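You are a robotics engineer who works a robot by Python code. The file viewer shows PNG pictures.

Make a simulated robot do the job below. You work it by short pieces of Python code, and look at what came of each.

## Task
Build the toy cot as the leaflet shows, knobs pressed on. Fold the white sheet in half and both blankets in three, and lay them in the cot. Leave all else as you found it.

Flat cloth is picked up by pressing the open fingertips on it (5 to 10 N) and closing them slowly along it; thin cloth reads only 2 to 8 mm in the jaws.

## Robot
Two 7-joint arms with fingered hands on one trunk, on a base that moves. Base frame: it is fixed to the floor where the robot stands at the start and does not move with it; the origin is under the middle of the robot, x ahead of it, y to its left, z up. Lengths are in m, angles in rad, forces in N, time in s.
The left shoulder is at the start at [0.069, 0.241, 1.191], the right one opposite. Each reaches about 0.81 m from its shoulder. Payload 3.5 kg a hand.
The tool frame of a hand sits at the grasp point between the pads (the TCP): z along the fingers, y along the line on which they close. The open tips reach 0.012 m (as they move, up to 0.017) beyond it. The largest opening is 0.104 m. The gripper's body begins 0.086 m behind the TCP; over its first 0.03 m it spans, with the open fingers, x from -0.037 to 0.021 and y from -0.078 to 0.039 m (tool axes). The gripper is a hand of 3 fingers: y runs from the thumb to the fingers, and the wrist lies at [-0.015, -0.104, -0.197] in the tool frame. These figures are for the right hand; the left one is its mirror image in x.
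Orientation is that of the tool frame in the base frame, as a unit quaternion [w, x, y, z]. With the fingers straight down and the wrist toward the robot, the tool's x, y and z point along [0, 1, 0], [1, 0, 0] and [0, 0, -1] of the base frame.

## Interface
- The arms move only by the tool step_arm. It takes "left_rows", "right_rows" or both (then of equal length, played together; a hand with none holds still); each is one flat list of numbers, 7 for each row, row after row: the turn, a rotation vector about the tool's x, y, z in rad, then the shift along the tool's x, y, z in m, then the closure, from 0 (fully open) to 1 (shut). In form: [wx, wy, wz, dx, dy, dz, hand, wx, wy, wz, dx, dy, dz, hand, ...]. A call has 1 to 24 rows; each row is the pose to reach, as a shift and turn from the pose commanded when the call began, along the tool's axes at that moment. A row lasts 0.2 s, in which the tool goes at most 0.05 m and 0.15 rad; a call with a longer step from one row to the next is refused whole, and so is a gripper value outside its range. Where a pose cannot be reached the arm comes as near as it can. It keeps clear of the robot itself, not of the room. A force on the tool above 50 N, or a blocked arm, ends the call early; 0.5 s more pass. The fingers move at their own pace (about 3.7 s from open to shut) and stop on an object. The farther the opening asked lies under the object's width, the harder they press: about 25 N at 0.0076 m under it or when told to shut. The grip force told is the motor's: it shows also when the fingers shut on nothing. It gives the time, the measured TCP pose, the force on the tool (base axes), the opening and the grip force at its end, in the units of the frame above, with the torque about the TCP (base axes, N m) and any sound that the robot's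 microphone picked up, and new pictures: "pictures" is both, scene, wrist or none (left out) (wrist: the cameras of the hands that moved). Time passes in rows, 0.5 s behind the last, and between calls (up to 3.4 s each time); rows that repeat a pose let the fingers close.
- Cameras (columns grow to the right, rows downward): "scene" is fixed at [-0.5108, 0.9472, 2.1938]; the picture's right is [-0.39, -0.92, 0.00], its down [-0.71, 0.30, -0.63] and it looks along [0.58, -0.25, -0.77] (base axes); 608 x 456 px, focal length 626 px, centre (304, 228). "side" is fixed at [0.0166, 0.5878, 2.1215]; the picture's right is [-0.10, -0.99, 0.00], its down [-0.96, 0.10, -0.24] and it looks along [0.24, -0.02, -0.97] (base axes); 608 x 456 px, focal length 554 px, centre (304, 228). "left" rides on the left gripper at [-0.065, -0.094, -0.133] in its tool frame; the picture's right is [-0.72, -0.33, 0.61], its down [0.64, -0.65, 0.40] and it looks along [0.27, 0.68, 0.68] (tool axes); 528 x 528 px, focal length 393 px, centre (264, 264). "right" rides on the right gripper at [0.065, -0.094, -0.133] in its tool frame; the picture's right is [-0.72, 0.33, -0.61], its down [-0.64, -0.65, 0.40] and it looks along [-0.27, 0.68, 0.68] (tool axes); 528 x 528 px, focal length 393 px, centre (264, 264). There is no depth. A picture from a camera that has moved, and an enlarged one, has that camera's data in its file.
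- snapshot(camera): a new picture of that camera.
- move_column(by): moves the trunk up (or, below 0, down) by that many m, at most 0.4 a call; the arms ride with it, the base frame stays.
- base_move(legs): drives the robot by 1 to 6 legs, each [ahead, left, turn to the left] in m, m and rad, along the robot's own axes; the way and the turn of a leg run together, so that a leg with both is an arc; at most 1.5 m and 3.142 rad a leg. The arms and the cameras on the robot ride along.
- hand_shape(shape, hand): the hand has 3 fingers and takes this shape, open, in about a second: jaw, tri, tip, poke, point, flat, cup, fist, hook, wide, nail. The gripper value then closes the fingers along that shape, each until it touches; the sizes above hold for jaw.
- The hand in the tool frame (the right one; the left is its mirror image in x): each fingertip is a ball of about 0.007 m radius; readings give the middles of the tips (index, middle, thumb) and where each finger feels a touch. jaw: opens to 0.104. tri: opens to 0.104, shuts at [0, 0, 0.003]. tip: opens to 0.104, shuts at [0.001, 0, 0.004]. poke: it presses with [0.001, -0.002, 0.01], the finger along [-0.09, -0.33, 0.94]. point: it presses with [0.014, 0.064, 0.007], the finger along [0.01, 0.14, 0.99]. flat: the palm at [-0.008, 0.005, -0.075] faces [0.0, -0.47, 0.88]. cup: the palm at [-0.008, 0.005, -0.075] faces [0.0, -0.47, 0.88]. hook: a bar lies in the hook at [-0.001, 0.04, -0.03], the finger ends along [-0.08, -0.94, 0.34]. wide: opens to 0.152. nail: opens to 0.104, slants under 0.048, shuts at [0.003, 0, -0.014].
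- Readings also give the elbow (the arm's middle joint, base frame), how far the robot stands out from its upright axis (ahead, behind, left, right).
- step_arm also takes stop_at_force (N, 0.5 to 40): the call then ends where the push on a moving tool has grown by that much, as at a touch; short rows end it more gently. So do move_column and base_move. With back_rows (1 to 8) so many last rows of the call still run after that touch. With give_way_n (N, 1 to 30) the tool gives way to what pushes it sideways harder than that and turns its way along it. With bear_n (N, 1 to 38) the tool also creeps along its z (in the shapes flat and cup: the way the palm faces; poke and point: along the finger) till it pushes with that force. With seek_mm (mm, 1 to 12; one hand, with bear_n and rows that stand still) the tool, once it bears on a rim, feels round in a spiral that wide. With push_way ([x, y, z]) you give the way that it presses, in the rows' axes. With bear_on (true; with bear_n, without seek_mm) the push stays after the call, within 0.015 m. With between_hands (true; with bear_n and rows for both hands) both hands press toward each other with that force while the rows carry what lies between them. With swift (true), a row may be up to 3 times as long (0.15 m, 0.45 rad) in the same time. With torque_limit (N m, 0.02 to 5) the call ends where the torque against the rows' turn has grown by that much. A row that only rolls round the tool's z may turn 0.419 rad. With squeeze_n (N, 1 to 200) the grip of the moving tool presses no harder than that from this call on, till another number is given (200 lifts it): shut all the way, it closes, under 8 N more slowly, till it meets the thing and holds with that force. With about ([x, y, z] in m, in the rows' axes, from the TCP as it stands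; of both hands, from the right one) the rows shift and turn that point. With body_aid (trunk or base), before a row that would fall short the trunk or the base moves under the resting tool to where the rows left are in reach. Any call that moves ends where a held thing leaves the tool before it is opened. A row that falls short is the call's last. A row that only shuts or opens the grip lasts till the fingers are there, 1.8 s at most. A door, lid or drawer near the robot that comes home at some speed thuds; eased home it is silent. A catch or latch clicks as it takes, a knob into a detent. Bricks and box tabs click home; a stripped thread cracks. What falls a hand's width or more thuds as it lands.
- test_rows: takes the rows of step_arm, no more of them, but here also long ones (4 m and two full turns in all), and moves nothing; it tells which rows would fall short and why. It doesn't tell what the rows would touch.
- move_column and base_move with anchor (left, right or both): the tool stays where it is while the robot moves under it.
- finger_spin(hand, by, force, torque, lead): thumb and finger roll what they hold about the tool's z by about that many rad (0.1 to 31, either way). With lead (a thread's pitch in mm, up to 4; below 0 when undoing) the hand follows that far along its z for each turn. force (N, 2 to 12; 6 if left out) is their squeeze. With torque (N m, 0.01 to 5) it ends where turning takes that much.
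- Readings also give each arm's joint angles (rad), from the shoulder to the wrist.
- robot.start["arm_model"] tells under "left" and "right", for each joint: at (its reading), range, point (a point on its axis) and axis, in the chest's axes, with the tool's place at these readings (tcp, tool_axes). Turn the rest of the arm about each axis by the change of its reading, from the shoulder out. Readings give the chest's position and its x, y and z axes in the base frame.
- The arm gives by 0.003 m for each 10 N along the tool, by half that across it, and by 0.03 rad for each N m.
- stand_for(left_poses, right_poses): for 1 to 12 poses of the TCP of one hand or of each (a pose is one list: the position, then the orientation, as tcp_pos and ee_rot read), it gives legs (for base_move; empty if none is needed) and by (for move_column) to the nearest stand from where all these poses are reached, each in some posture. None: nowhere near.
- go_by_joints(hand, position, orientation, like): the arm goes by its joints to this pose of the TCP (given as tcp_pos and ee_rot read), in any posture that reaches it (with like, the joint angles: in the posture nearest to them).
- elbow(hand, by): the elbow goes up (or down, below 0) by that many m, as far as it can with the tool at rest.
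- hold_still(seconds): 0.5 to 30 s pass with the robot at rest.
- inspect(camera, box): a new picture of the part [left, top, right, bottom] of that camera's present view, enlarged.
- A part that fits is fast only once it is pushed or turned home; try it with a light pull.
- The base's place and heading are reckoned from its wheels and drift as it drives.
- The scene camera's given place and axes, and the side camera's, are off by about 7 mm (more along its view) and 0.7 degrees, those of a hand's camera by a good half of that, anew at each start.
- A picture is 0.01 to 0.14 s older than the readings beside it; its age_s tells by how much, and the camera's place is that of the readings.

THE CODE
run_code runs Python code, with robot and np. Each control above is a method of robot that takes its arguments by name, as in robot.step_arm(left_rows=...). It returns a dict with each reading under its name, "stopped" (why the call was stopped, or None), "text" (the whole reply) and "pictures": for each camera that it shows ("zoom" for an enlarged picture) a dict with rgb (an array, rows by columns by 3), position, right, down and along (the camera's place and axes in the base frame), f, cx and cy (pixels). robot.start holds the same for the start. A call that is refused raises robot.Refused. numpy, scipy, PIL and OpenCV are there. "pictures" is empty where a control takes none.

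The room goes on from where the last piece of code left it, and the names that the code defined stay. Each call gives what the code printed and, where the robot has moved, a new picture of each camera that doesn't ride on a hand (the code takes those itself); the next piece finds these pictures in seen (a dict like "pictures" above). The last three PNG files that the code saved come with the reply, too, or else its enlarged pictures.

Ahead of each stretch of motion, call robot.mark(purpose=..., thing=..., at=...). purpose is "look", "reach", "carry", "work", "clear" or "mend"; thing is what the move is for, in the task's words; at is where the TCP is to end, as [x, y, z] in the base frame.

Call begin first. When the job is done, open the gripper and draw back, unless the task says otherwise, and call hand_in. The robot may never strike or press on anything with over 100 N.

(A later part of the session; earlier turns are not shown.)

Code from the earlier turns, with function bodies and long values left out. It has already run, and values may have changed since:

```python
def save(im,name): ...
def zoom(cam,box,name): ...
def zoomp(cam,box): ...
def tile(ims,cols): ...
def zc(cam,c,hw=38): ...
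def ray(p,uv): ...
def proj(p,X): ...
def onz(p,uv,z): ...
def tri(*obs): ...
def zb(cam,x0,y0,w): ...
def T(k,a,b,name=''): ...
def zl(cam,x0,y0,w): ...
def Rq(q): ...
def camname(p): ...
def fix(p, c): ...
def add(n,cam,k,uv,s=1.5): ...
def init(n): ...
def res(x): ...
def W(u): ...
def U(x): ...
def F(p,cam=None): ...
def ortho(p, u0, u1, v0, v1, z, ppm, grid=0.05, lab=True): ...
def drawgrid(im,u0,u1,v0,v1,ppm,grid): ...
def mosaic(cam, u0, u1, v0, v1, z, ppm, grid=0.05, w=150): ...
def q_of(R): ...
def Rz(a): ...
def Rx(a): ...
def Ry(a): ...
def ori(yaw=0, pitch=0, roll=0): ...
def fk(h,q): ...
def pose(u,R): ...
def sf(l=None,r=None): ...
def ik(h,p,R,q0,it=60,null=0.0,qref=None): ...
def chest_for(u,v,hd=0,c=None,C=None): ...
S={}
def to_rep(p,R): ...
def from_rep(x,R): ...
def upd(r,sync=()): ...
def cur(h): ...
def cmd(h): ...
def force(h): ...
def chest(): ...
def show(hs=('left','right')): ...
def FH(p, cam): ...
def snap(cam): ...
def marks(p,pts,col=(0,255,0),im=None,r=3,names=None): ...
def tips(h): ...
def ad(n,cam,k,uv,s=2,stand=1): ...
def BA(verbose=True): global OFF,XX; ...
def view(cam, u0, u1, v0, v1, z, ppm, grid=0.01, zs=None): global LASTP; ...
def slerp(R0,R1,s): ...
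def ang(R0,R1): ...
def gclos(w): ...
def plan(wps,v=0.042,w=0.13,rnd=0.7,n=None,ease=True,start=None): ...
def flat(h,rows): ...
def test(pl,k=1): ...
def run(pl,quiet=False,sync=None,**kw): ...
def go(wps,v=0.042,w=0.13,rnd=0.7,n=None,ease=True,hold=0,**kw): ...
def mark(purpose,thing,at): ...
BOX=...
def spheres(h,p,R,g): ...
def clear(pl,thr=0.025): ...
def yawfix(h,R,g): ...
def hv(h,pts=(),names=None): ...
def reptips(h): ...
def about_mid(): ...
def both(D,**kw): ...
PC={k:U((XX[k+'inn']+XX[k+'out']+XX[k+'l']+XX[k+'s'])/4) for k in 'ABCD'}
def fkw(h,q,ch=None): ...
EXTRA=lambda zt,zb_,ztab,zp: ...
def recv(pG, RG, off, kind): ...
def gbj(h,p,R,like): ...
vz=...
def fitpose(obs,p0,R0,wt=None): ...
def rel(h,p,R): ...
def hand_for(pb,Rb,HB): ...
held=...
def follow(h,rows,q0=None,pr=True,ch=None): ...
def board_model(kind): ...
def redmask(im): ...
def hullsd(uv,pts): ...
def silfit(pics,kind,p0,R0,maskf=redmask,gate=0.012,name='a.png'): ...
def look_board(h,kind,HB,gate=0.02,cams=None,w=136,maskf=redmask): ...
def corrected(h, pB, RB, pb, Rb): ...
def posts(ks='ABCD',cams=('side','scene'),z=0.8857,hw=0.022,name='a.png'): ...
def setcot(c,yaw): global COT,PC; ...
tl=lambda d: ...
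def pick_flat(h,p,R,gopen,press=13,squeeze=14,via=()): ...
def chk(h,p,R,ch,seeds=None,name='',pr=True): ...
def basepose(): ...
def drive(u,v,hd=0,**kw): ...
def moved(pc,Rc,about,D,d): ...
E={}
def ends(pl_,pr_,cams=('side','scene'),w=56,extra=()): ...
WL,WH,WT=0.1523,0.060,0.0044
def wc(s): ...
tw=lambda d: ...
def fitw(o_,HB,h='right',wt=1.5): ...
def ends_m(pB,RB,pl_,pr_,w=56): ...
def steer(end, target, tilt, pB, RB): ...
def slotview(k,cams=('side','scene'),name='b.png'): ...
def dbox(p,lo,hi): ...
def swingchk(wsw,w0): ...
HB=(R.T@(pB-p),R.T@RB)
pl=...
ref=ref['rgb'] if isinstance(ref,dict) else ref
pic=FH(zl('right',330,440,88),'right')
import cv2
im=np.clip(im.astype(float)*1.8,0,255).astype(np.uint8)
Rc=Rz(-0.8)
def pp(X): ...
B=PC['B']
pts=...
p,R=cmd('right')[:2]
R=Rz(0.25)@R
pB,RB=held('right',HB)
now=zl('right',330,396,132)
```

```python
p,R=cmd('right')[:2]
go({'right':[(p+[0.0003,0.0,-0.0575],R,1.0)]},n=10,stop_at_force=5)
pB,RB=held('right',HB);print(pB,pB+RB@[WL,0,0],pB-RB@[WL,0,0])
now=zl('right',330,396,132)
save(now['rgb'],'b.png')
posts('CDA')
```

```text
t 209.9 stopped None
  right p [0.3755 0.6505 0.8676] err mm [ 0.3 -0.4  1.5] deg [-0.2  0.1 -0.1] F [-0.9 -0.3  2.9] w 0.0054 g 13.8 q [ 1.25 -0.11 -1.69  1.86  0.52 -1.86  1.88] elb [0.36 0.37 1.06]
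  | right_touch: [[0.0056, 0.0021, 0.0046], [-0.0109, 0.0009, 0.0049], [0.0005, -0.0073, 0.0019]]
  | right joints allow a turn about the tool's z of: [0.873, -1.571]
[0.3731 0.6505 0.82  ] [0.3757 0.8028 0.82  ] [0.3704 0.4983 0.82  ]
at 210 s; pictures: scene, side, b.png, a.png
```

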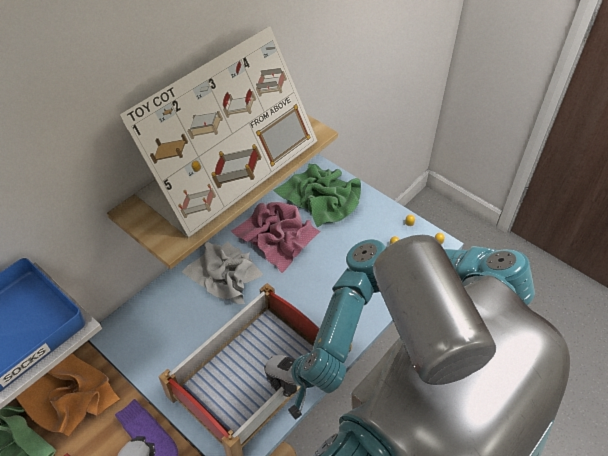

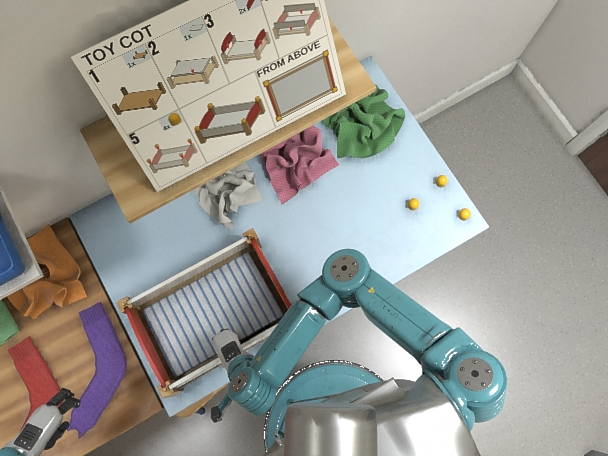

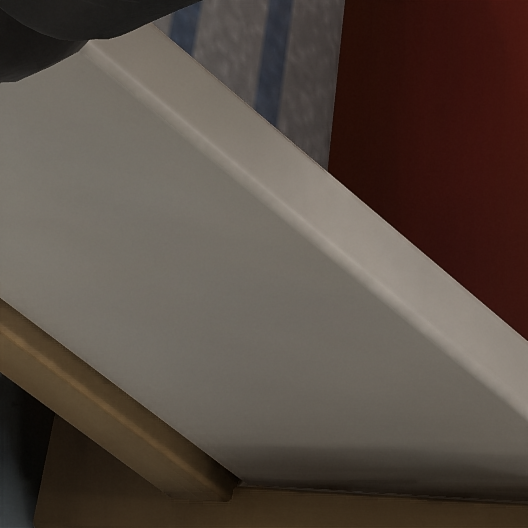

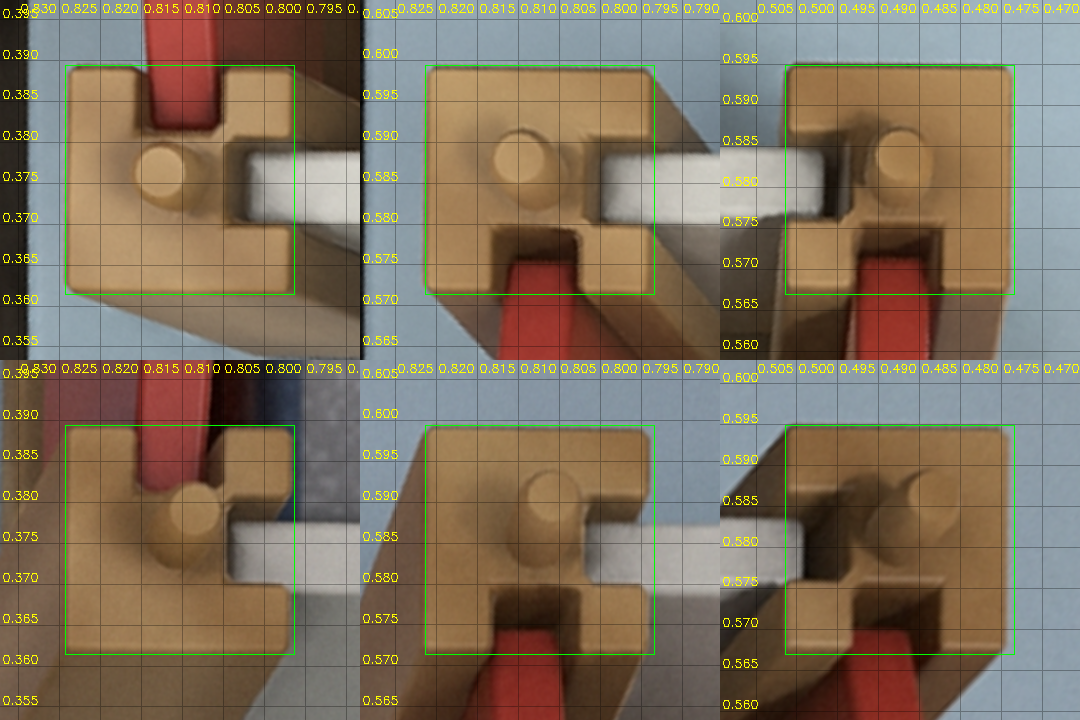

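```python
K={'K1':[0.361,0.436],'K2':[0.468,0.094],'K3':[0.483,-0.002],'K4':[0.383,-0.002]}
ims=[]
for k in ['K2','K3','K4']:
    ims.append(vz('side',np.array(K[k]+[0.795]),30)['rgb'])
ims.append(vz('scene',np.array(K['K3']+[0.795]),30)['rgb'])
save(tile(ims,2),'a.png')
z_=zb('side',120,100,110)
save(z_['rgb'],'b.png')
```

```text
at 210 s; pictures: a.png, b.png
```

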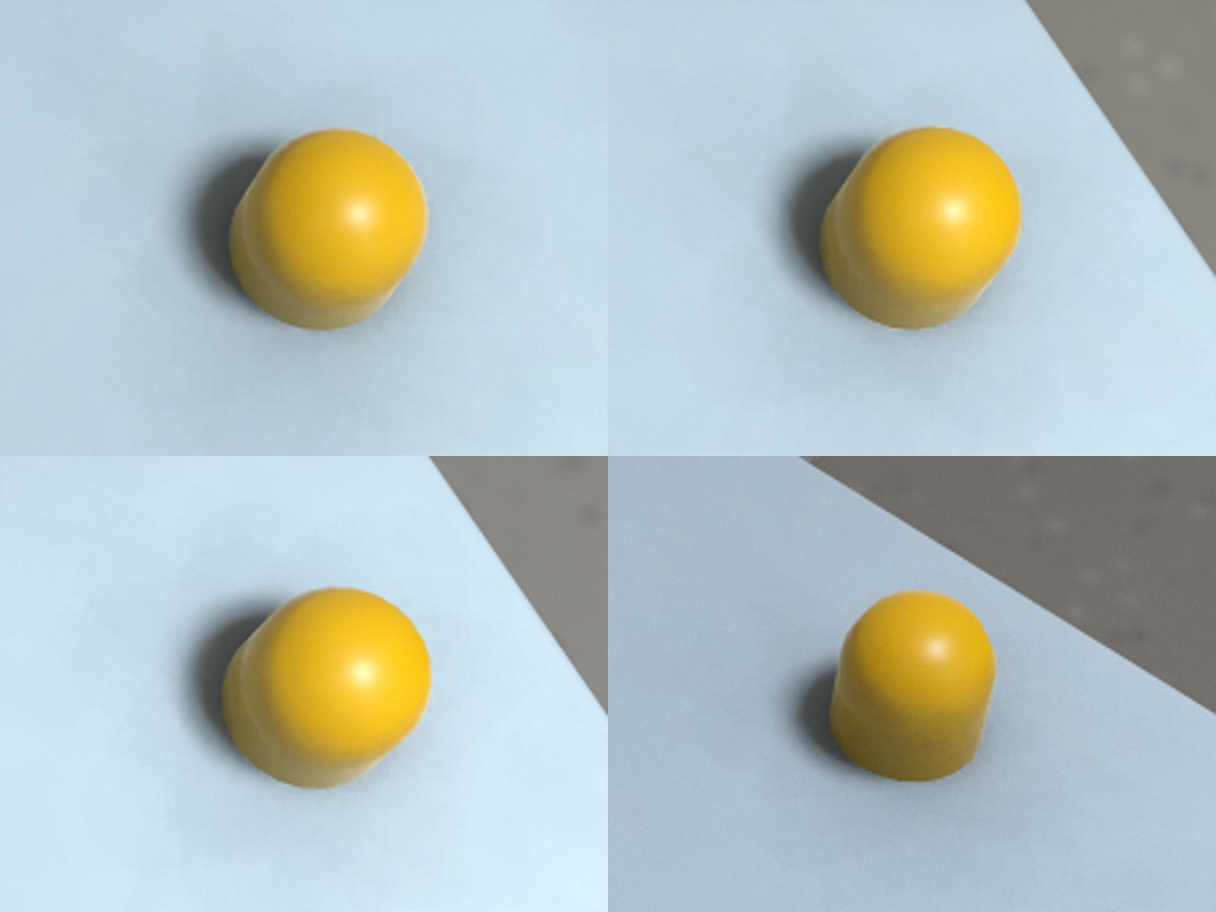

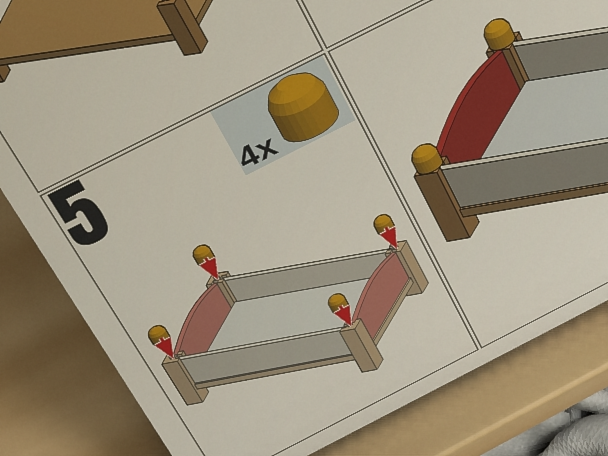

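```python
from scipy.optimize import least_squares
from scipy.spatial import ConvexHull
def ymask(rgb):
    h=cv2.cvtColor(np.ascontiguousarray(rgb),cv2.COLOR_RGB2HSV)
    m=((h[...,0]>17)&(h[...,0]<32)&(h[...,1]>120)&(h[...,2]>35)).astype(np.uint8)
    m=cv2.morphologyEx(m,cv2.MORPH_OPEN,np.ones((3,3),np.uint8))
    return m
def ycont(pic,near=None):
    m=ymask(pic['rgb'])
    cs,_=cv2.findContours(m,cv2.RETR_EXTERNAL,cv2.CHAIN_APPROX_NONE)
    cs=[c for c in cs if cv2.contourArea(c)>500]
    if near is None: c=max(cs,key=cv2.contourArea)
    else: c=min(cs,key=lambda c:np.linalg.norm(c[:,0].mean(0)-near))
    return c[:,0].astype(float)+0.5
def kpts(r,h,d):
    th=np.linspace(0,2*np.pi,72,endpoint=False);P=[np.c_[r*np.cos(th),r*np.sin(th),0*th]]
    for a in np.linspace(0,np.pi/2,12):
        P.append(np.c_[r*np.cos(a)*np.cos(th),r*np.cos(a)*np.sin(th),0*th+h+d*np.sin(a)])
    return np.vstack(P)
def projm(pic,X):
    D=X-np.array(pic['position']);z=D@np.array(pic['along'])
    return np.c_[pic['cx']+pic['f']*(D@np.array(pic['right']))/z,pic['cy']+pic['f']*(D@np.array(pic['down']))/z],z.mean()
RTm=np.array([W(np.array(e,float))-W(np.zeros(3)) for e in np.eye(3)]).T
def Wm(P): return P@RTm.T+W(np.zeros(3))
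def sil_res(pic,C,P):
    q,z=projm(pic,Wm(P));eq=ConvexHull(q).equations
    return (C@eq[:,:2].T+eq[:,2]).max(1)*z/pic['f']*1000
data=[]
for k,cam in [('K2','side'),('K3','side'),('K4','side'),('K3','scene')]:
    pic=F(vz(cam,np.array(K[k]+[0.795]),30),cam) if False else vz(cam,np.array(K[k]+[0.795]),30)
    data.append((k,pic,ycont(pic)[::5]))
print(data[0][1]['position'],E['side','L']['position'])
def res(x):
    P=kpts(*x[:3]);pos={'K2':x[3:5],'K3':x[5:7],'K4':x[7:9]}
    return np.concatenate([sil_res(pic,C,P+np.r_[pos[k],0.781]) for k,pic,C in data])
s=least_squares(res,np.r_[0.014,0.018,0.012,K['K2'],K['K3'],K['K4']],x_scale=0.001,loss='soft_l1',f_scale=0.3)
print(np.round(s.x,4),np.std(s.fun))
```

```text
[0.0161 0.5926 2.1298] [0.0161 0.5926 2.1298]
[ 0.0131  0.007   0.0206  0.4711  0.0864  0.4865 -0.0084  0.3838 -0.0102] 0.9886706210822938
at 210 s; pictures: 834_zoom.png, 836_zoom.png, 838_zoom.png
```

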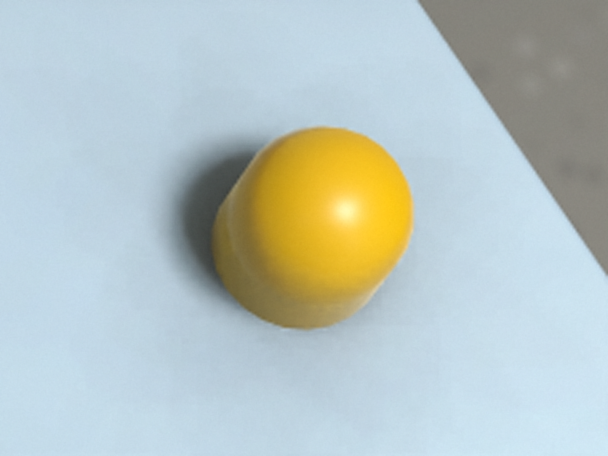

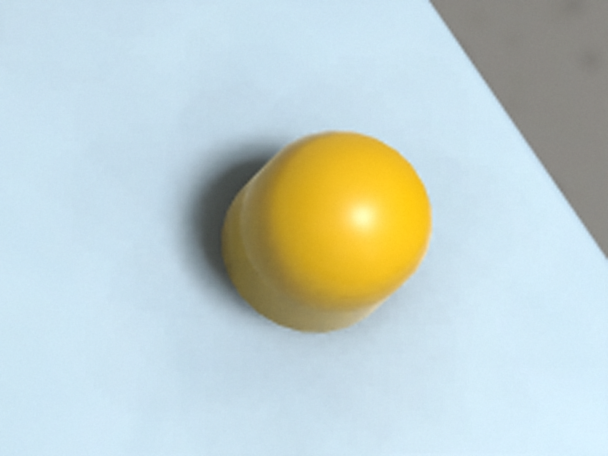

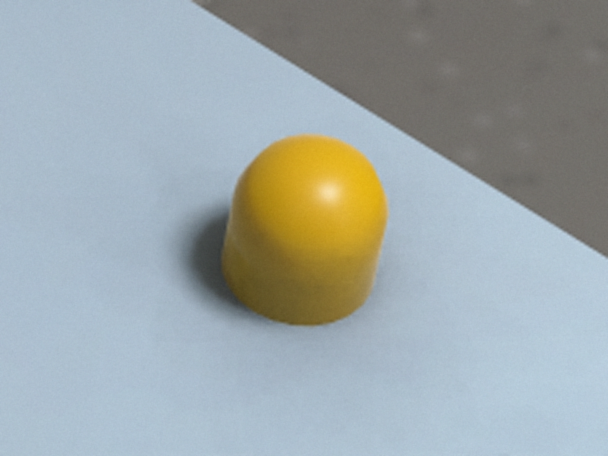

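```python
def ymask(rgb):
    f=cv2.GaussianBlur(rgb.astype(np.float32),(0,0),1.0)
    y=(np.minimum(f[...,0],f[...,1]*1.25)-f[...,2])/(f.sum(2)/3+10)
    m=((y>0.18)&(f[...,1]>0.62*f[...,0])).astype(np.uint8)
    m=cv2.morphologyEx(m,cv2.MORPH_OPEN,np.ones((3,3),np.uint8))
    return m
data2=[];ims=[]
for k,pic,_ in data:
    C=ycont(pic,near=np.array([304,228]));data2.append((k,pic,C[::5]))
data=data2
s=least_squares(res,np.r_[0.014,0.018,0.012,K['K2'],K['K3'],K['K4']],x_scale=0.001,loss='soft_l1',f_scale=0.3)
print(np.round(s.x,4),np.std(s.fun))
def drawsil(pic,P,C=None,im=None):
    im=pic['rgb'].copy() if im is None else im
    q,_=projm(pic,Wm(P));hh=q[ConvexHull(q).vertices]
    cv2.polylines(im,[np.round(hh).astype(np.int32)],True,(255,0,255),1)
    if C is not None:
        for c in C: cv2.circle(im,(int(c[0]),int(c[1])),1,(0,160,0),-1)
    return im
pos={'K2':s.x[3:5],'K3':s.x[5:7],'K4':s.x[7:9]}
save(tile([drawsil(pic,kpts(*s.x[:3])+np.r_[pos[k],0.781],C) for k,pic,C in data],2),'a.png')
```

```text
[ 0.0139  0.0158  0.0135  0.4699  0.0896  0.4853 -0.0055  0.3832 -0.0062] 0.15547995912896645
at 210 s; pictures: a.png
```

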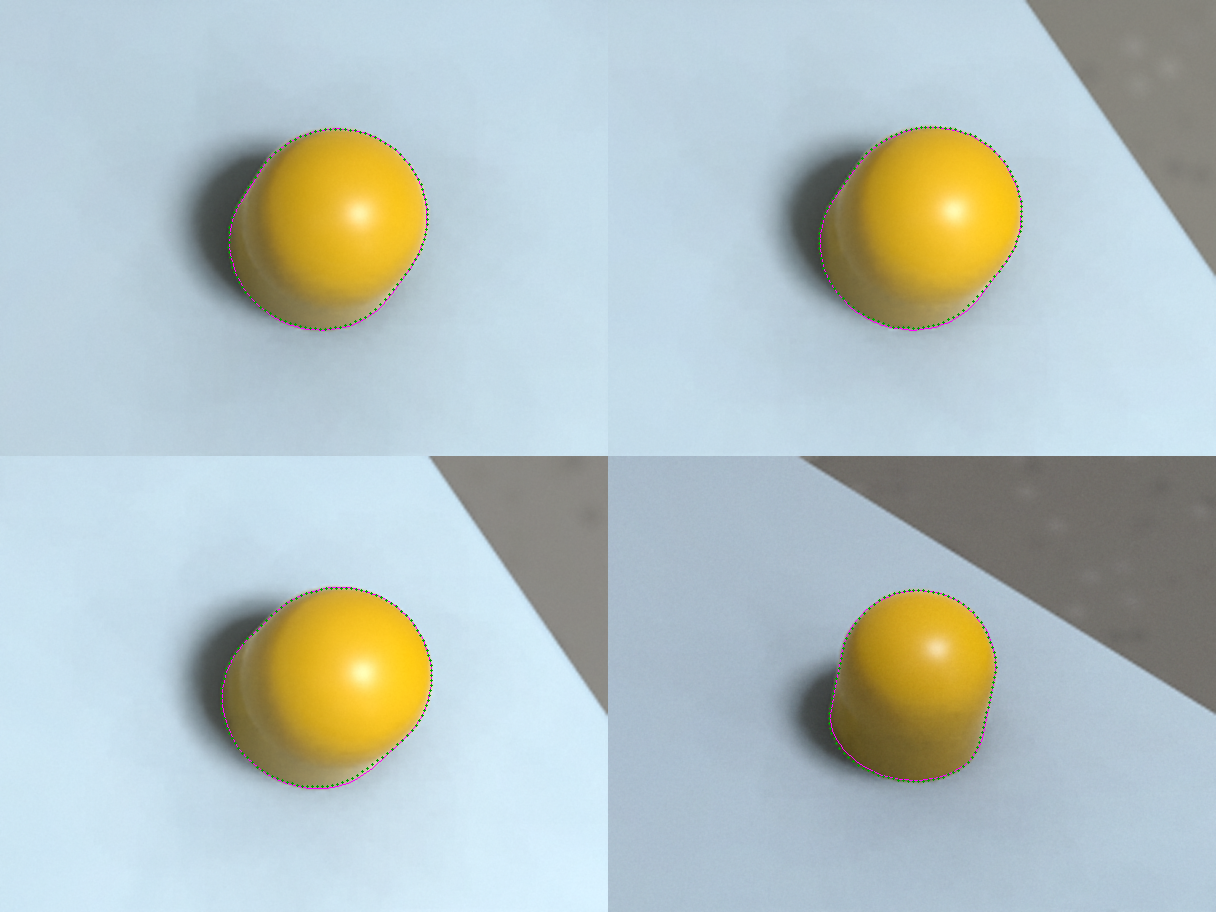

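```python
KR=tuple(s.x[:3]);KP=kpts(*KR)
K.update({k:list(v) for k,v in pos.items()})
import itertools
def scan(h,P,yaws,ch=None,pitch=0,roll=0):
    ch=chest() if ch is None else ch
    for y in yaws:
        chk(h,np.array(P),ori(y,pitch,roll),ch,name=f'{np.round(P,3)} yaw {y}')
scan('right',[0.3753,0.8103,0.905],[20,40,60,80,100])
scan('right',[0.3709,0.4903,0.905],[-30,0,30,60,90])
scan('right',[0.5809,0.4873,0.905],[0,30])
scan('right',[0.361,0.436,0.796],[0])
```

```text
[0.375 0.81  0.905] yaw 20 right e=0.096 [ 1.24 -0.38 -1.56  1.32  0.47 -1.61  1.41] elb [0.34 0.44 1.07] wr [0.33 0.72 1.08] marg 0.02
[0.375 0.81  0.905] yaw 40 right e=0.026 [ 1.27 -0.38 -1.55  1.39  0.57 -1.38  1.1 ] elb [0.34 0.44 1.08] wr [0.32 0.72 1.1 ] marg 0.02
[0.375 0.81  0.905] yaw 60 right e=0.000 [ 1.32 -0.34 -1.55  1.4   0.76 -1.16  0.75] elb [0.35 0.43 1.09] wr [0.34 0.71 1.1 ] marg 0.06
[0.375 0.81  0.905] yaw 80 right e=0.000 [ 1.33 -0.31 -1.51  1.32  1.03 -1.02  0.26] elb [0.36 0.43 1.09] wr [0.37 0.7  1.1 ] marg 0.09
[0.375 0.81  0.905] yaw 100 right e=0.000 [ 1.23 -0.37 -1.34  1.15  1.21 -1.12 -0.36] elb [0.34 0.44 1.07] wr [0.41 0.71 1.1 ] marg 0.03
[0.371 0.49  0.905] yaw -30 right e=0.000 [ 1.73  0.12 -1.94  2.27  1.08 -1.86  2.7 ] elb [0.4  0.3  1.19] wr [0.27 0.53 1.1 ] marg 0.14
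[0.371 0.49  0.905] yaw 0 right e=0.000 [ 0.1  -0.15 -0.74  2.43 -0.57 -1.91  0.35] elb [0.11 0.37 0.9 ] wr [0.27 0.48 1.1 ] marg 0.08
[0.371 0.49  0.905] yaw 30 right e=0.000 [ 0.66  0.48 -1.    2.49  0.35 -1.76  0.77] elb [0.25 0.19 0.96] wr [0.29 0.42 1.1 ] marg 0.03
[0.371 0.49  0.905] yaw 60 right e=0.000 [ 0.74  0.63 -0.94  2.4   0.79 -1.43  0.3 ] elb [0.26 0.15 0.99] wr [0.33 0.39 1.1 ] marg 0.11
[0.371 0.49  0.905] yaw 90 right e=0.000 [ 0.87  0.65 -0.96  2.21  1.23 -1.33 -0.3 ] elb [0.28 0.14 1.01] wr [0.39 0.39 1.1 ] marg 0.30
[0.581 0.487 0.905] yaw 0 right e=0.000 [ 1.39  0.41 -1.47  1.72  0.66 -1.42  1.34] elb [0.37 0.21 1.11] wr [0.48 0.47 1.1 ] marg 0.59
[0.581 0.487 0.905] yaw 30 right e=0.000 [ 0.96  0.35 -0.84  1.7   0.62 -1.38  0.39] elb [0.33 0.22 1.01] wr [0.5  0.42 1.1 ] marg 0.62
[0.361 0.436 0.796] yaw 0 right e=0.000 [-0.02  0.31 -0.71  2.34 -0.32 -1.54  0.72] elb [0.07 0.23 0.9 ] wr [0.26 0.42 0.99] marg 0.17
at 210 s; pictures: none, as the robot has not moved
```

```python
p,R=cmd('right')[:2]
g=gclos(0.022)
mark('clear','second white side rail',[0.385,0.63,0.915])
go({'right':[(p+[0,0,0.001],R,g)]},n=1)
upd(S,('right',))
p,R=cmd('right')[:2]
g4=gclos(0.042)
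K['K1']=[0.3622,0.4357]
wp=[(p+[0,0,0.032],R,g),(np.array([0.40,0.59,0.922]),ori(0),gclos(0.03)),(np.array([0.44,0.46,0.925]),ori(0),g4),(np.array([0.415,0.418,0.865]),ori(0),g4),(np.array([0.366,0.437,0.828]),ori(0),g4)]
pl=plan({'right':wp},v=0.035)
print(test(pl)[:5]);print(clear(pl,0.015));follow('right',pl['right'])
```

```text
t 211.2 stopped None
  right p [0.3755 0.6504 0.8678] err mm [ 0.2 -0.5  0.7] deg [-0.2  0.1 -0.1] F [-0.5  0.3  0.8] w 0.0218 g 0.2 q [ 1.25 -0.11 -1.69  1.86  0.52 -1.86  1.88] elb [0.36 0.37 1.06]
  | right joints allow a turn about the tool's z of: [0.873, -1.571]
test: every row is in reach
right fingertips at the last pose, as now bent (base frame): [[0.157, 0.574, 0.824], [0.164, 0.559, 0.824], [0.126, 0.553, 0.825]]
every
Traceback (most recent call last):
  File "code127", line 11, in <module>
    print(test(pl)[:5]);print(clear(pl,0.015));follow('right',pl['right'])
                              ~~~~~^^^^^^^^^^
TypeError: dbox() missing 1 required positional argument: 'hi'
at 211 s; pictures: scene, side
```

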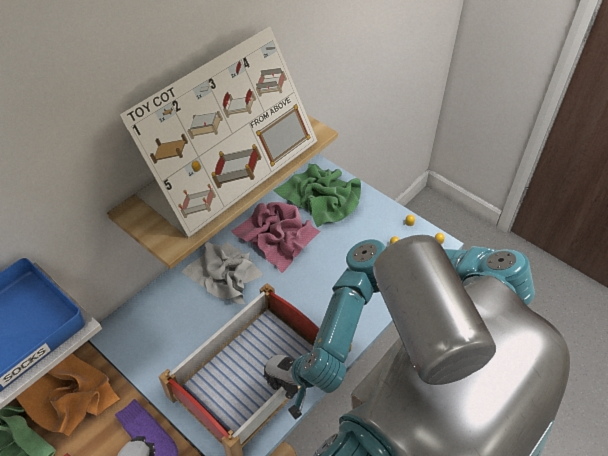

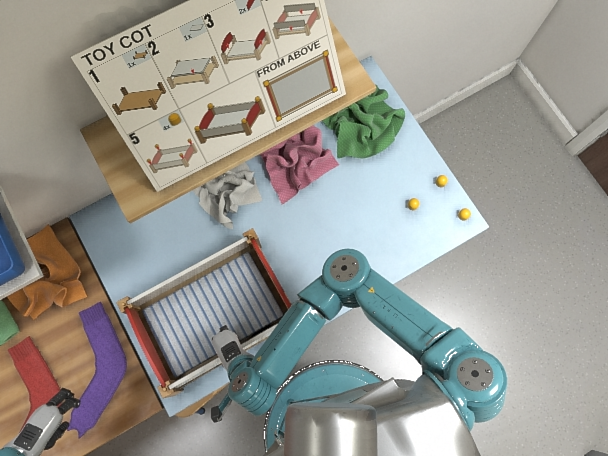

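```python
import dis
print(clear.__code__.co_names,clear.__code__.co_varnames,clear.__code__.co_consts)
ins=[(i.opname,i.argrepr) for i in dis.get_instructions(clear)]
k=[j for j,i in enumerate(ins) if 'dbox' in i[1]]
for j in k: print(ins[j-25:j+25])
```

```text
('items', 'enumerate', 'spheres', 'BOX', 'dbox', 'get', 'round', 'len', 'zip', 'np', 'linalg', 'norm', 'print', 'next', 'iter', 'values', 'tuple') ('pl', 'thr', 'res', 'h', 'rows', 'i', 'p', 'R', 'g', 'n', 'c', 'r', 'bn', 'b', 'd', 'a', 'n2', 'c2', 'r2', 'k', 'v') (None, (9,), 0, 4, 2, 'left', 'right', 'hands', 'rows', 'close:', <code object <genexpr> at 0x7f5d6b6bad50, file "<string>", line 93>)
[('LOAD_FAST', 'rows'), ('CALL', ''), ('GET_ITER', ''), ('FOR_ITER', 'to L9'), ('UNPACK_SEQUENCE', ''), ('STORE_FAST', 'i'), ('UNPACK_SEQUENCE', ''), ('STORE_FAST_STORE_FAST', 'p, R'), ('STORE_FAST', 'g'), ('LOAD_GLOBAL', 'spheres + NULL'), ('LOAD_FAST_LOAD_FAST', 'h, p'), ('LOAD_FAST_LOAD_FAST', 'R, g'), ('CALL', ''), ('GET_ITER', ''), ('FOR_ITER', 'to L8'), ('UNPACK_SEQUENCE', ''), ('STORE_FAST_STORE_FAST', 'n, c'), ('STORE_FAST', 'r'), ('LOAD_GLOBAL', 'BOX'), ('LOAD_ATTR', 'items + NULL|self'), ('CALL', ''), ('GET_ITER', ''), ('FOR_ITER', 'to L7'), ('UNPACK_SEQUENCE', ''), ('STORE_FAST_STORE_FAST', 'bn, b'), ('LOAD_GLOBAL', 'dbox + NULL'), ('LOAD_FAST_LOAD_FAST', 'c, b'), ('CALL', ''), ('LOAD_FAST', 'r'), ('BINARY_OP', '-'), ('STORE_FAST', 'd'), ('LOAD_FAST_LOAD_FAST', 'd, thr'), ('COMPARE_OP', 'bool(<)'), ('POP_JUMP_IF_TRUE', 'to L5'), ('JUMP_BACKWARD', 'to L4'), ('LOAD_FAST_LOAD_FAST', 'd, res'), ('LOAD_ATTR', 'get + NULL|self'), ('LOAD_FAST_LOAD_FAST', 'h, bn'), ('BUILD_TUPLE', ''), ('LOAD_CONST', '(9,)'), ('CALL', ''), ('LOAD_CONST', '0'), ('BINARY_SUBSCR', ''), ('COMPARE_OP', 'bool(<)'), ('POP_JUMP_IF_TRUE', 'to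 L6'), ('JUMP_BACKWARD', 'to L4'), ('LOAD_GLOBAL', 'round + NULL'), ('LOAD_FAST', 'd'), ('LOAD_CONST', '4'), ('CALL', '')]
at 211 s; pictures: none, as the robot has not moved
```

```python
def dbox(c,b,hi=None):
    lo,hi=(b if hi is None else (b,hi))
    c=np.asarray(c);return float(np.linalg.norm(np.maximum(np.maximum(np.array(lo)-c,c-np.array(hi)),0)))
BOX['redR']=([0.385,0.483,0.82],[0.568,0.495,0.90])
BOX['redL']=([0.389,0.803,0.82],[0.572,0.815,0.90])
BOX['railN']=([0.366,0.50,0.82],[0.380,0.80,0.882])
BOX['railF']=([0.576,0.50,0.82],[0.590,0.80,0.882])
clear(pl,0.015);follow('right',pl['right'])
```

```text
rows 13 close: {('right', 'railN'): (0.0007, 'tip', 0), ('right', 'redR'): (0.0126, 'tip', 7)}
right q..,err,elbow
[[ 1.3  -0.11 -1.69  1.88  0.57 -1.86  1.91  0.    0.37  0.37  1.07]
 [ 1.57  0.08 -1.74  2.1   0.78 -1.78  2.01  0.    0.4   0.31  1.15]
 [ 1.67  0.42 -1.82  2.29  0.76 -1.62  1.93  0.    0.39  0.21  1.17]
 [ 1.48  0.66 -1.87  2.39  0.5  -1.58  1.84  0.    0.35  0.14  1.13]
 [ 1.18  0.63 -1.84  2.41  0.23 -1.71  1.83  0.    0.32  0.15  1.05]]
at 211 s; pictures: none, as the robot has not moved
```

```python
mark('reach','yellow knob',[0.362,0.438,0.796])
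run(pl)
save(hv('right',[K['K1']+[0.781],K['K1']+[0.8105]]),'a.png')
```

```text
t 214.3 stopped None
  right p [0.3664 0.4373 0.8278] err mm [ 0.4  0.3 -0.2] deg [0.3 0.2 0.1] F [ 0.2 -0.4  0.8] w 0.0414 g 0.0 q [ 1.25  0.62 -1.9   2.41  0.26 -1.69  1.89] elb [0.33 0.15 1.07]
  | right joints allow a turn about the tool's z of: [1.047, -1.396]
at 214 s; pictures: scene, side, a.png
```

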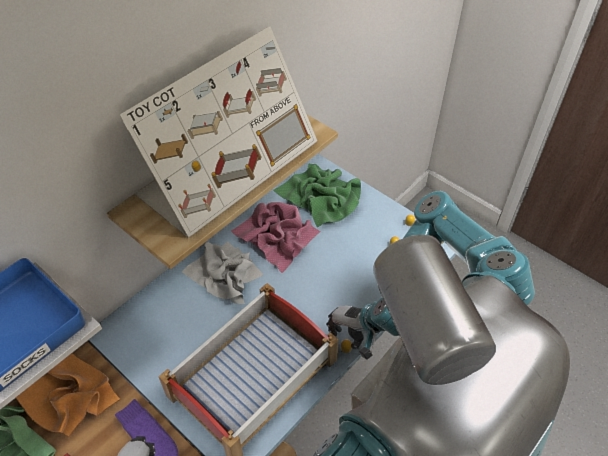

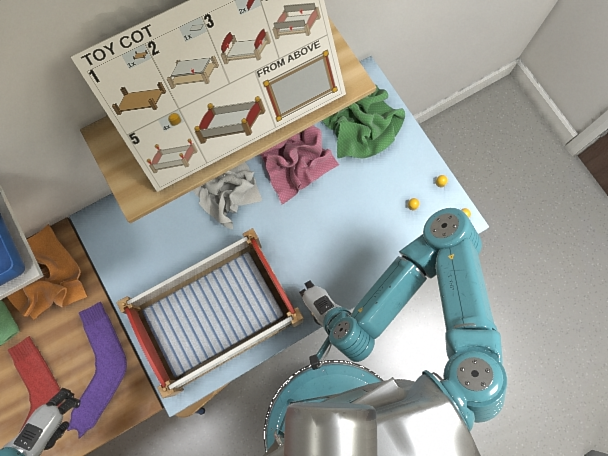

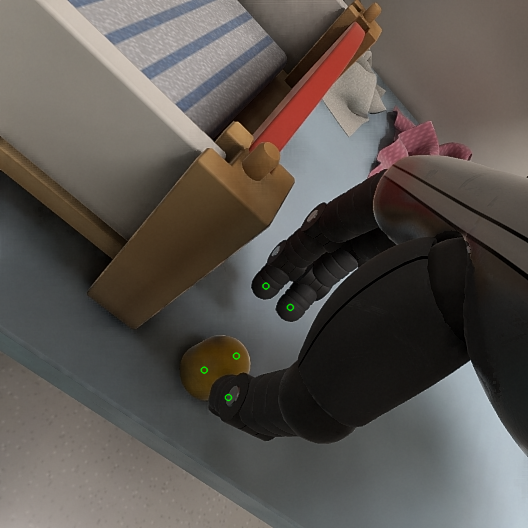

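```python
def hz(h,P,w=132):
    p0=FH(snap(h),h) if False else None
    pic=zl(h,0,0,528)
    pic=FH(pic,h)
    c=proj(pic,W(np.array(P,float)))*1.0
    x0=int(np.clip(c[0]-w/2,0,528-w));y0=int(np.clip(c[1]-w/2,0,528-w))
    return FH(zl(h,x0,y0,w),h)
def kcont(pic,near,dark=38):
    C=ycont(pic,near=near)
    f=cv2.GaussianBlur(pic['rgb'].astype(np.float32),(0,0),1.0).mean(2)
    hull=cv2.convexHull(C.astype(np.float32));c=C.mean(0);out=[]
    for q in C:
        d=cv2.pointPolygonTest(hull,(float(q[0]),float(q[1])),True)
        if d>1.5: continue
        n=(q-c)/np.linalg.norm(q-c);o=q+n*7
        x,y=int(o[0]),int(o[1])
        if not(0<=x<f.shape[1] and 0<=y<f.shape[0]): continue
        if f[y,x]<dark: continue
        out.append(q)
    return np.array(out)[::3]
def fitk(pics,P0,free=(0,1),R=np.eye(3),show_=True,dark=38):
    P0=np.array(P0,float);Cs=[kcont(pic,proj(pic,W(P0+[0,0,0.012])),dark) for pic in pics]
    def f(x):
        P=P0.copy();P[list(free)]+=x
        return np.concatenate([sil_res(pic,C,KP@R.T+P) for pic,C in zip(pics,Cs)])
    s=least_squares(f,np.zeros(len(free)),x_scale=0.001,loss='cauchy',f_scale=0.3)
    P=P0.copy();P[list(free)]+=s.x
    print('knob',np.round(P,4),'med res',round(float(np.median(np.abs(s.fun))),2),'n',len(s.fun))
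    ims=[drawsil(pic,KP@R.T+P,C,np.clip(pic['rgb']*1.5,0,255).astype(np.uint8)) for pic,C in zip(pics,Cs)]
    return P,ims
pic=hz('right',K['K1']+[0.795])
P,ims=fitk([pic],K['K1']+[0.781])
P2,ims2=fitk([vz('scene',np.array(K['K1']+[0.795]),30)],K['K1']+[0.781])
save(ims[0],'a.png');save(ims2[0],'b.png')
```

```text
knob [0.3616 0.4351 0.781 ] med res 0.2 n 174
knob [0.3621 0.4356 0.781 ] med res 0.11 n 162
at 214 s; pictures: a.png, b.png
```

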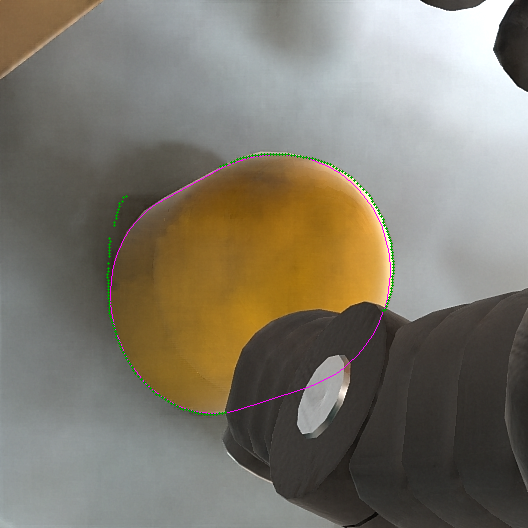

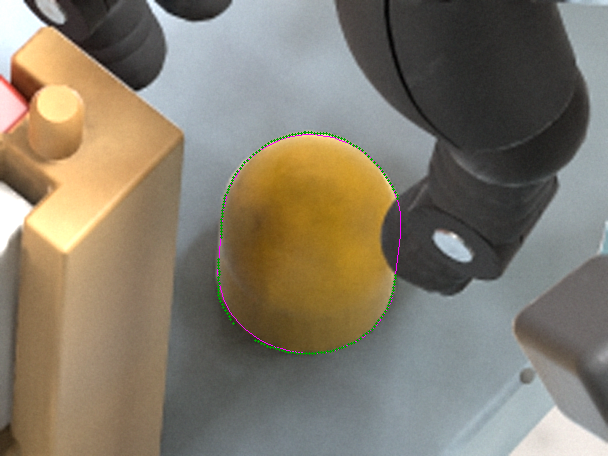

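```python
P=np.array([0.3615,0.4376,0.7952])
go({'right':[(P+[0.0005,0,0.015],ori(0),g4),(P,ori(0),gclos(0.038))]},n=3)
go({'right':[(P,ori(0),1.0)]},n=1,squeeze_n=14)
print(tips('right'))
pic=hz('right',K['K1']+[0.795])
Pk,ims=fitk([pic],K['K1']+[0.781])
P2,ims2=fitk([vz('scene',np.array(K['K1']+[0.795]),30)],K['K1']+[0.781])
save(ims[0],'a.png');save(ims2[0],'b.png')
p,R=cur('right')[:2];HK=R.T@(Pk-p);print(HK,R.T@(P2-p))
```

```text
t 215.4 stopped None
  right p [0.3622 0.438  0.795 ] err mm [ 0.7  0.4 -0.2] deg [0.3 0.2 0.1] F [-0.5  0.2  0.8] w 0.0382 g 0.2 q [ 1.2   0.6  -1.96  2.34  0.18 -1.64  1.92] elb [0.32 0.16 1.05]
  | right joints allow a turn about the tool's z of: [1.047, -1.396]
t 216.9 stopped None
  right p [0.362  0.4376 0.795 ] err mm [ 0.5 -0.  -0.2] deg [0.3 0.2 0.1] F [-0.1  0.2  0.5] w 0.0224 g 9.3 q [ 1.2   0.6  -1.96  2.34  0.18 -1.63  1.92] elb [0.32 0.16 1.05]
  | left_mean force: [-0.91, -0.37, -0.43]
  | right_mean force: [-0.11, 0.09, 0.8]
  | right_touch: [[0.0033, 0.0115, 0.0042], [-0.0074, 0.0117, 0.0044], [-0.001, -0.014, 0.0034]]
  | right joints allow a turn about the tool's z of: [1.047, -1.396]
[[0.3778 0.4438 0.7907]
 [0.3792 0.4268 0.7903]
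 [0.3434 0.4375 0.792 ]]
knob [0.3621 0.4345 0.781 ] med res 0.18 n 98
knob [0.3622 0.4354 0.781 ] med res 0.19 n 67
[-0.0032  0.0001  0.014 ] [-0.0023  0.0002  0.014 ]
at 217 s; pictures: scene, side, a.png, b.png
```

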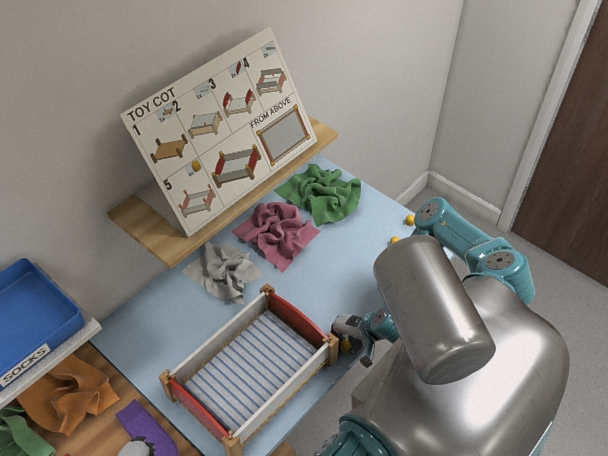

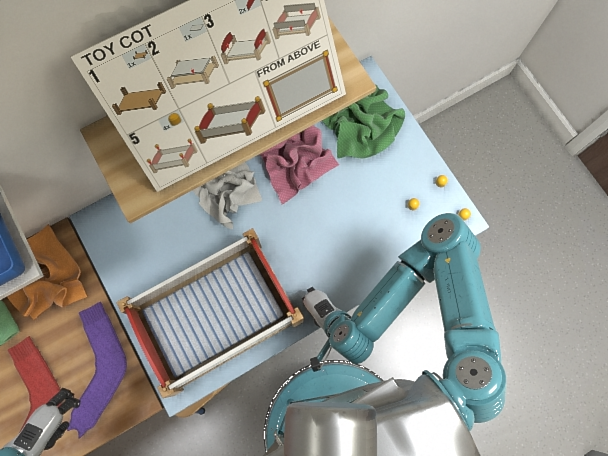

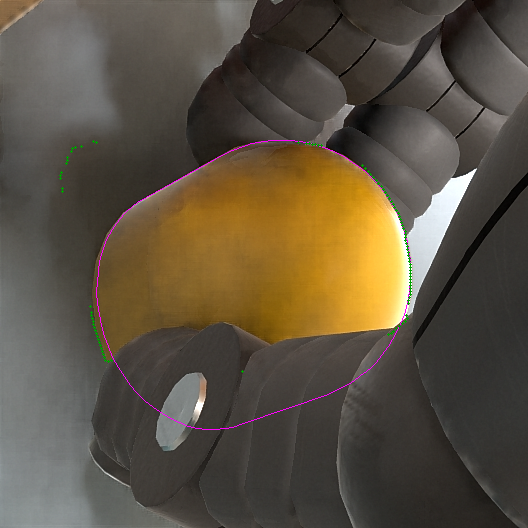

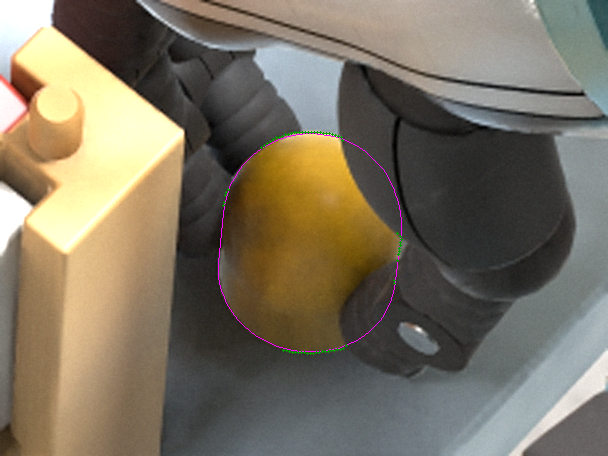

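```python
HK=np.array([-0.0027,0.0001,0.014])
PEG={'A':np.array([0.5811,0.4877]),'B':np.array([0.3711,0.4907]),'C':np.array([0.3753,0.8105]),'D':np.array([0.5853,0.8075])}
R=ori(30)
ph=np.r_[PEG['A'],0.899]-R@HK
pl=plan({'right':[(np.array([0.372,0.432,0.822]),ori(0),1.0),(np.array([0.47,0.42,0.885]),ori(12),1.0),(ph+[-0.008,-0.01,0.018],R,1.0),(ph,R,1.0)]},v=0.035)
t=test(pl);clear(pl,0.012)
if t.startswith('every'):
    mark('carry','yellow knob',ph-[0,0,0.013])
    run(pl)
    p,R=cur('right')[:2];Pk=p+R@HK;print(Pk)
    pic=hz('right',Pk+[0,0,0.005],176)
    sc=vz('scene',Pk+[0,0,0.005],40)
    P2,ims=fitk([pic,sc],Pk,free=(0,1,2))
    save(ims[0],'a.png');save(ims[1],'b.png')
```

```text
test: every row is in reach
right fingertips at the last pose, as now bent (base frame): [[0.32, 0.715, 0.909], [0.334, 0.706, 0.909], [0.305, 0.683, 0.911]]
rows 10 close: {('right', 'redR'): (0.0053, 'tip', 9), ('right', 'A'): (0.007, 'tip', 9)}
t 219.4 stopped None
  right p [0.5808 0.4911 0.9125] err mm [ 1.1  1.1 -0.5] deg [0.2 0.3 0.1] F [-0.8 -0.3  0.2] w 0.0211 g 9.7 q [ 1.65  0.52 -1.76  1.7   0.99 -0.9   0.91] elb [0.38 0.18 1.17]
  | right_touch: [[0.0039, 0.0114, 0.0039], [-0.0082, 0.0122, 0.0038], [-0.0015, -0.0142, 0.0041]]
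  | right joints allow a turn about the tool's z of: [2.269, -1.745]
[0.5822 0.4888 0.8985]
knob [0.5816 0.4896 0.9   ] med res 0.29 n 106
at 219 s; pictures: scene, side, a.png, b.png
```

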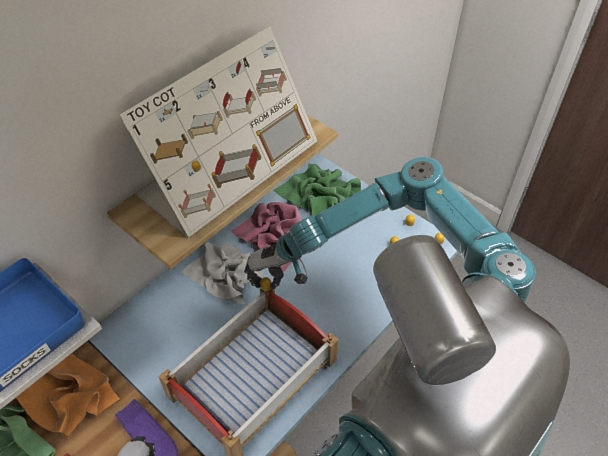

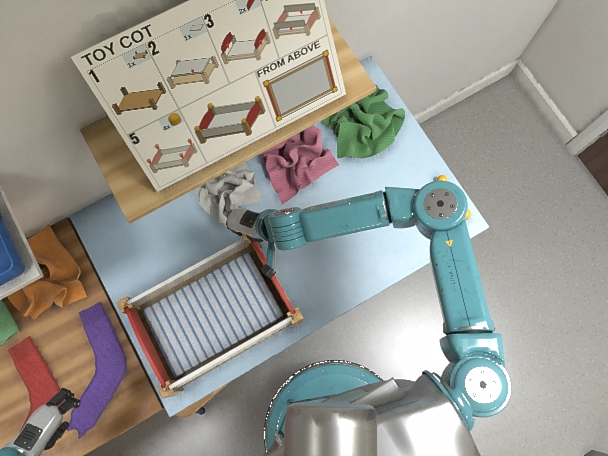

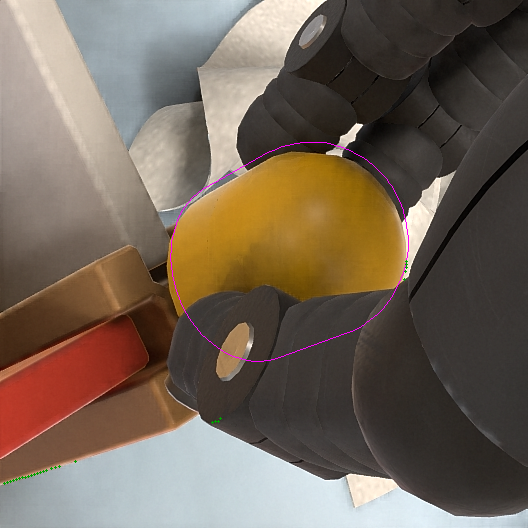

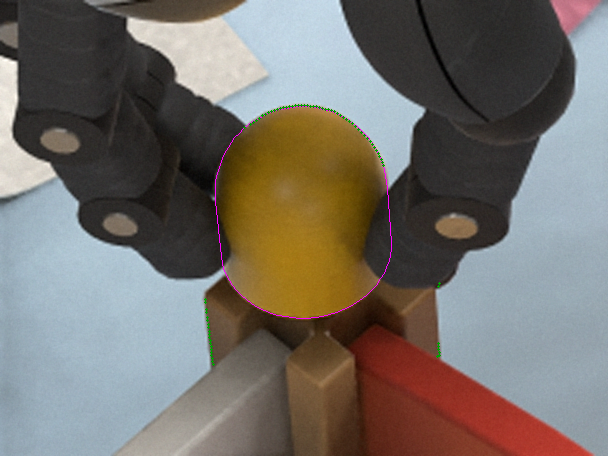

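```python
def kpos(): 
    p,R=cur('right')[:2];return p+R@HK
p,R=cmd('right')[:2]
d=np.r_[PEG['A']-kpos()[:2],0]
mark('work','yellow knob',p+d-[0,0,0.013])
go({'right':[(p+d+[0,0,-0.002],R,1.0),(p+d+[0,0,-0.0155],R,1.0)]},n=7,ease=False,stop_at_force=6)
print(kpos(),tips('right'))
sc=vz('scene',kpos()+[0,0,0.005],40)
save(drawsil(sc,KP+kpos()),'a.png')
```

```text
t 221.7 stopped stopped in row 7 (right hand): the force on the tool changed by as much as was asked; the commanded pose now lies on the row's line, as far along as the tool got
  right p [0.5796 0.4898 0.9009] err mm [0. 0. 0.] deg [0. 0. 0.] F [-0.5 -0.1  2.1] w 0.0211 g 14.0 q [ 1.62  0.52 -1.76  1.7   0.96 -0.88  0.92] elb [0.37 0.18 1.16]
  | right_touch: [[0.0041, 0.0109, 0.003], [-0.0088, 0.0117, 0.003], [-0.0005, -0.0133, 0.0025]]
  | right joints allow a turn about the tool's z of: [2.269, -1.745]
  | stopped in row 7 (right hand): the force on the tool changed by as much as was asked; the commanded pose now lies on the row's line, as far along as the tool got
[0.581  0.4876 0.8869] [[0.589  0.5027 0.897 ]
 [0.5987 0.4883 0.8968]
 [0.563  0.4811 0.8986]]
at 222 s; pictures: scene, side, a.png
```

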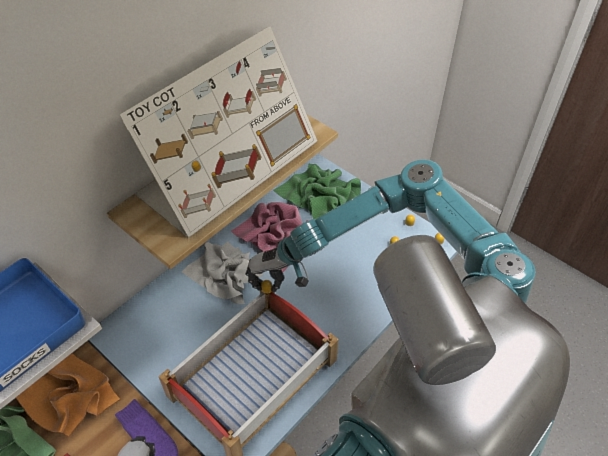

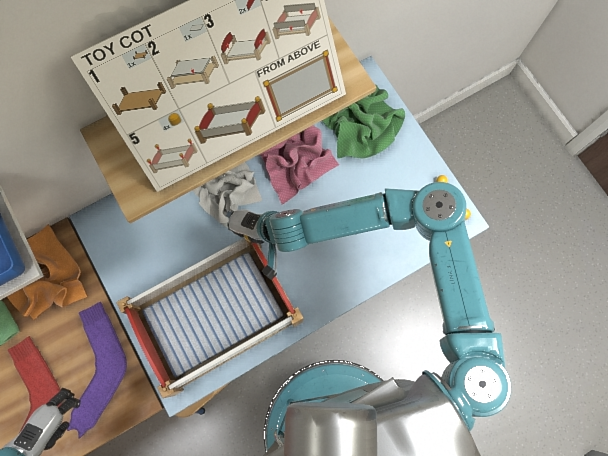

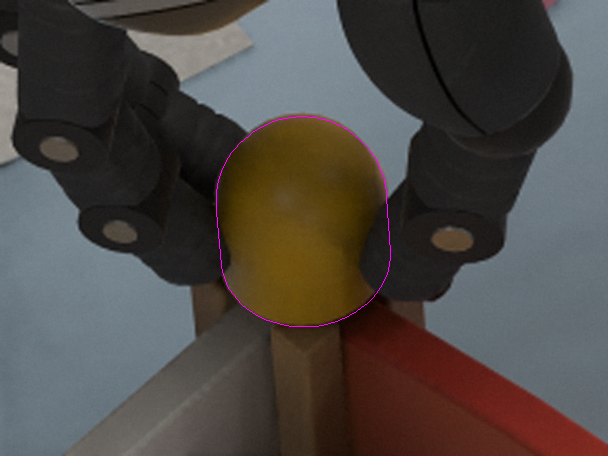

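```python
p,R=cmd('right')[:2]
r=go({'right':[(p,R,1.0)]},n=1,hold=5,bear_n=20,squeeze_n=20)
print(S['text'][:1500])
print(kpos(),tips('right'))
sc=vz('scene',kpos()+[0,0,0.005],40)
save(drawsil(sc,KP+np.r_[PEG['A'],0.8857]),'a.png')
```

```text
t 223.0 stopped None
  right p [0.5793 0.4915 0.8949] err mm [0. 0. 0.] deg [0. 0. 0.] F [-3.2 -1.9 20.4] w 0.0206 g 20.2 q [ 1.6   0.51 -1.76  1.69  0.94 -0.87  0.92] elb [0.37 0.18 1.16]
  | left_mean force: [-0.69, -0.68, -0.48]
  | right_mean force: [-1.79, -1.6, 11.96]
  | right_touch: [[0.0053, 0.0088, 0.0032], [-0.0097, 0.0122, 0.0029], [0.0024, -0.0151, 0.0046]]
  | right joints allow a turn about the tool's z of: [2.269, -1.745]
t: 223.0
left_tcp_pos: [-0.032, 1.0762, 0.9707]
left_ee_rot: [0.074, 0.844, 0.529, 0.046]
left_wrist_force: [-0.8, -0.9, -0.5]
left_mean force: [-0.69, -0.68, -0.48]
left_wrist_torque: [0.04, -0.12, 0.12]
left_width: 0.0295
left_grasp_force: 0.1
left_shape: jaw
left_fingertips: [[-0.0062, 0.0221, 0.0043], [0.0118, 0.0214, 0.0043], [-0.0002, -0.0232, 0.0025]]
left_joint angles: [0.529, 1.854, -0.796, 1.834, 2.658, -0.738, -1.395]
left_elbow: [-0.375, 1.033, 1.259]
right_tcp_pos: [0.3145, 0.6988, 0.895]
right_ee_rot: [-0.003, 0.304, 0.953, 0.004]
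right_wrist_force: [-2.1, -3.1, 20.4]
right_mean force: [-1.79, -1.6, 11.96]
right_wrist_torque: [-0.21, 0.13, 0.01]
right_width: 0.0206
right_grasp_force: 20.2
right_shape: jaw
right_fingertips: [[0.0068, 0.0128, 0.0025], [-0.0107, 0.0167, 0.0033], [0.0018, -0.0169, 0.0019]]
right_touch: [[0.0053, 0.0088, 0.0032], [-0.0097, 0.0122, 0.0029], [0.0024, -0.0151, 0.0046]]
right_joint angles: [1.6, 0.513, -1.759, 1.689, 0.935, -0.873, 0.918]
right_elbow: [0.256, 0.332, 1.157]
right joints allow a turn about the tool's z of: [2.269, -1.745]
trunk travel left (down, up): [-0.289, 0.466]
robot x, y, heading: [-0.21, 0.5184, 0.433]
stands out: [0.61, 0.24, 0.61, 0.43]
chest position: [-0.1652, 0.5393, 1.1946]
chest axes: [[0.9005, 0.4134, -0.1351], [-0.4172, 0.9088, 0.0], [0.1228, 0.0563, 0.9908]]
[0.5807 0.4894 0.8809] [[0.5869 0.5039 0.8926]
 [0.5991 0.4907 0.8917]
 [0.5637 0.4846 0.893 ]]
at 223 s; pictures: scene, side, a.png
```

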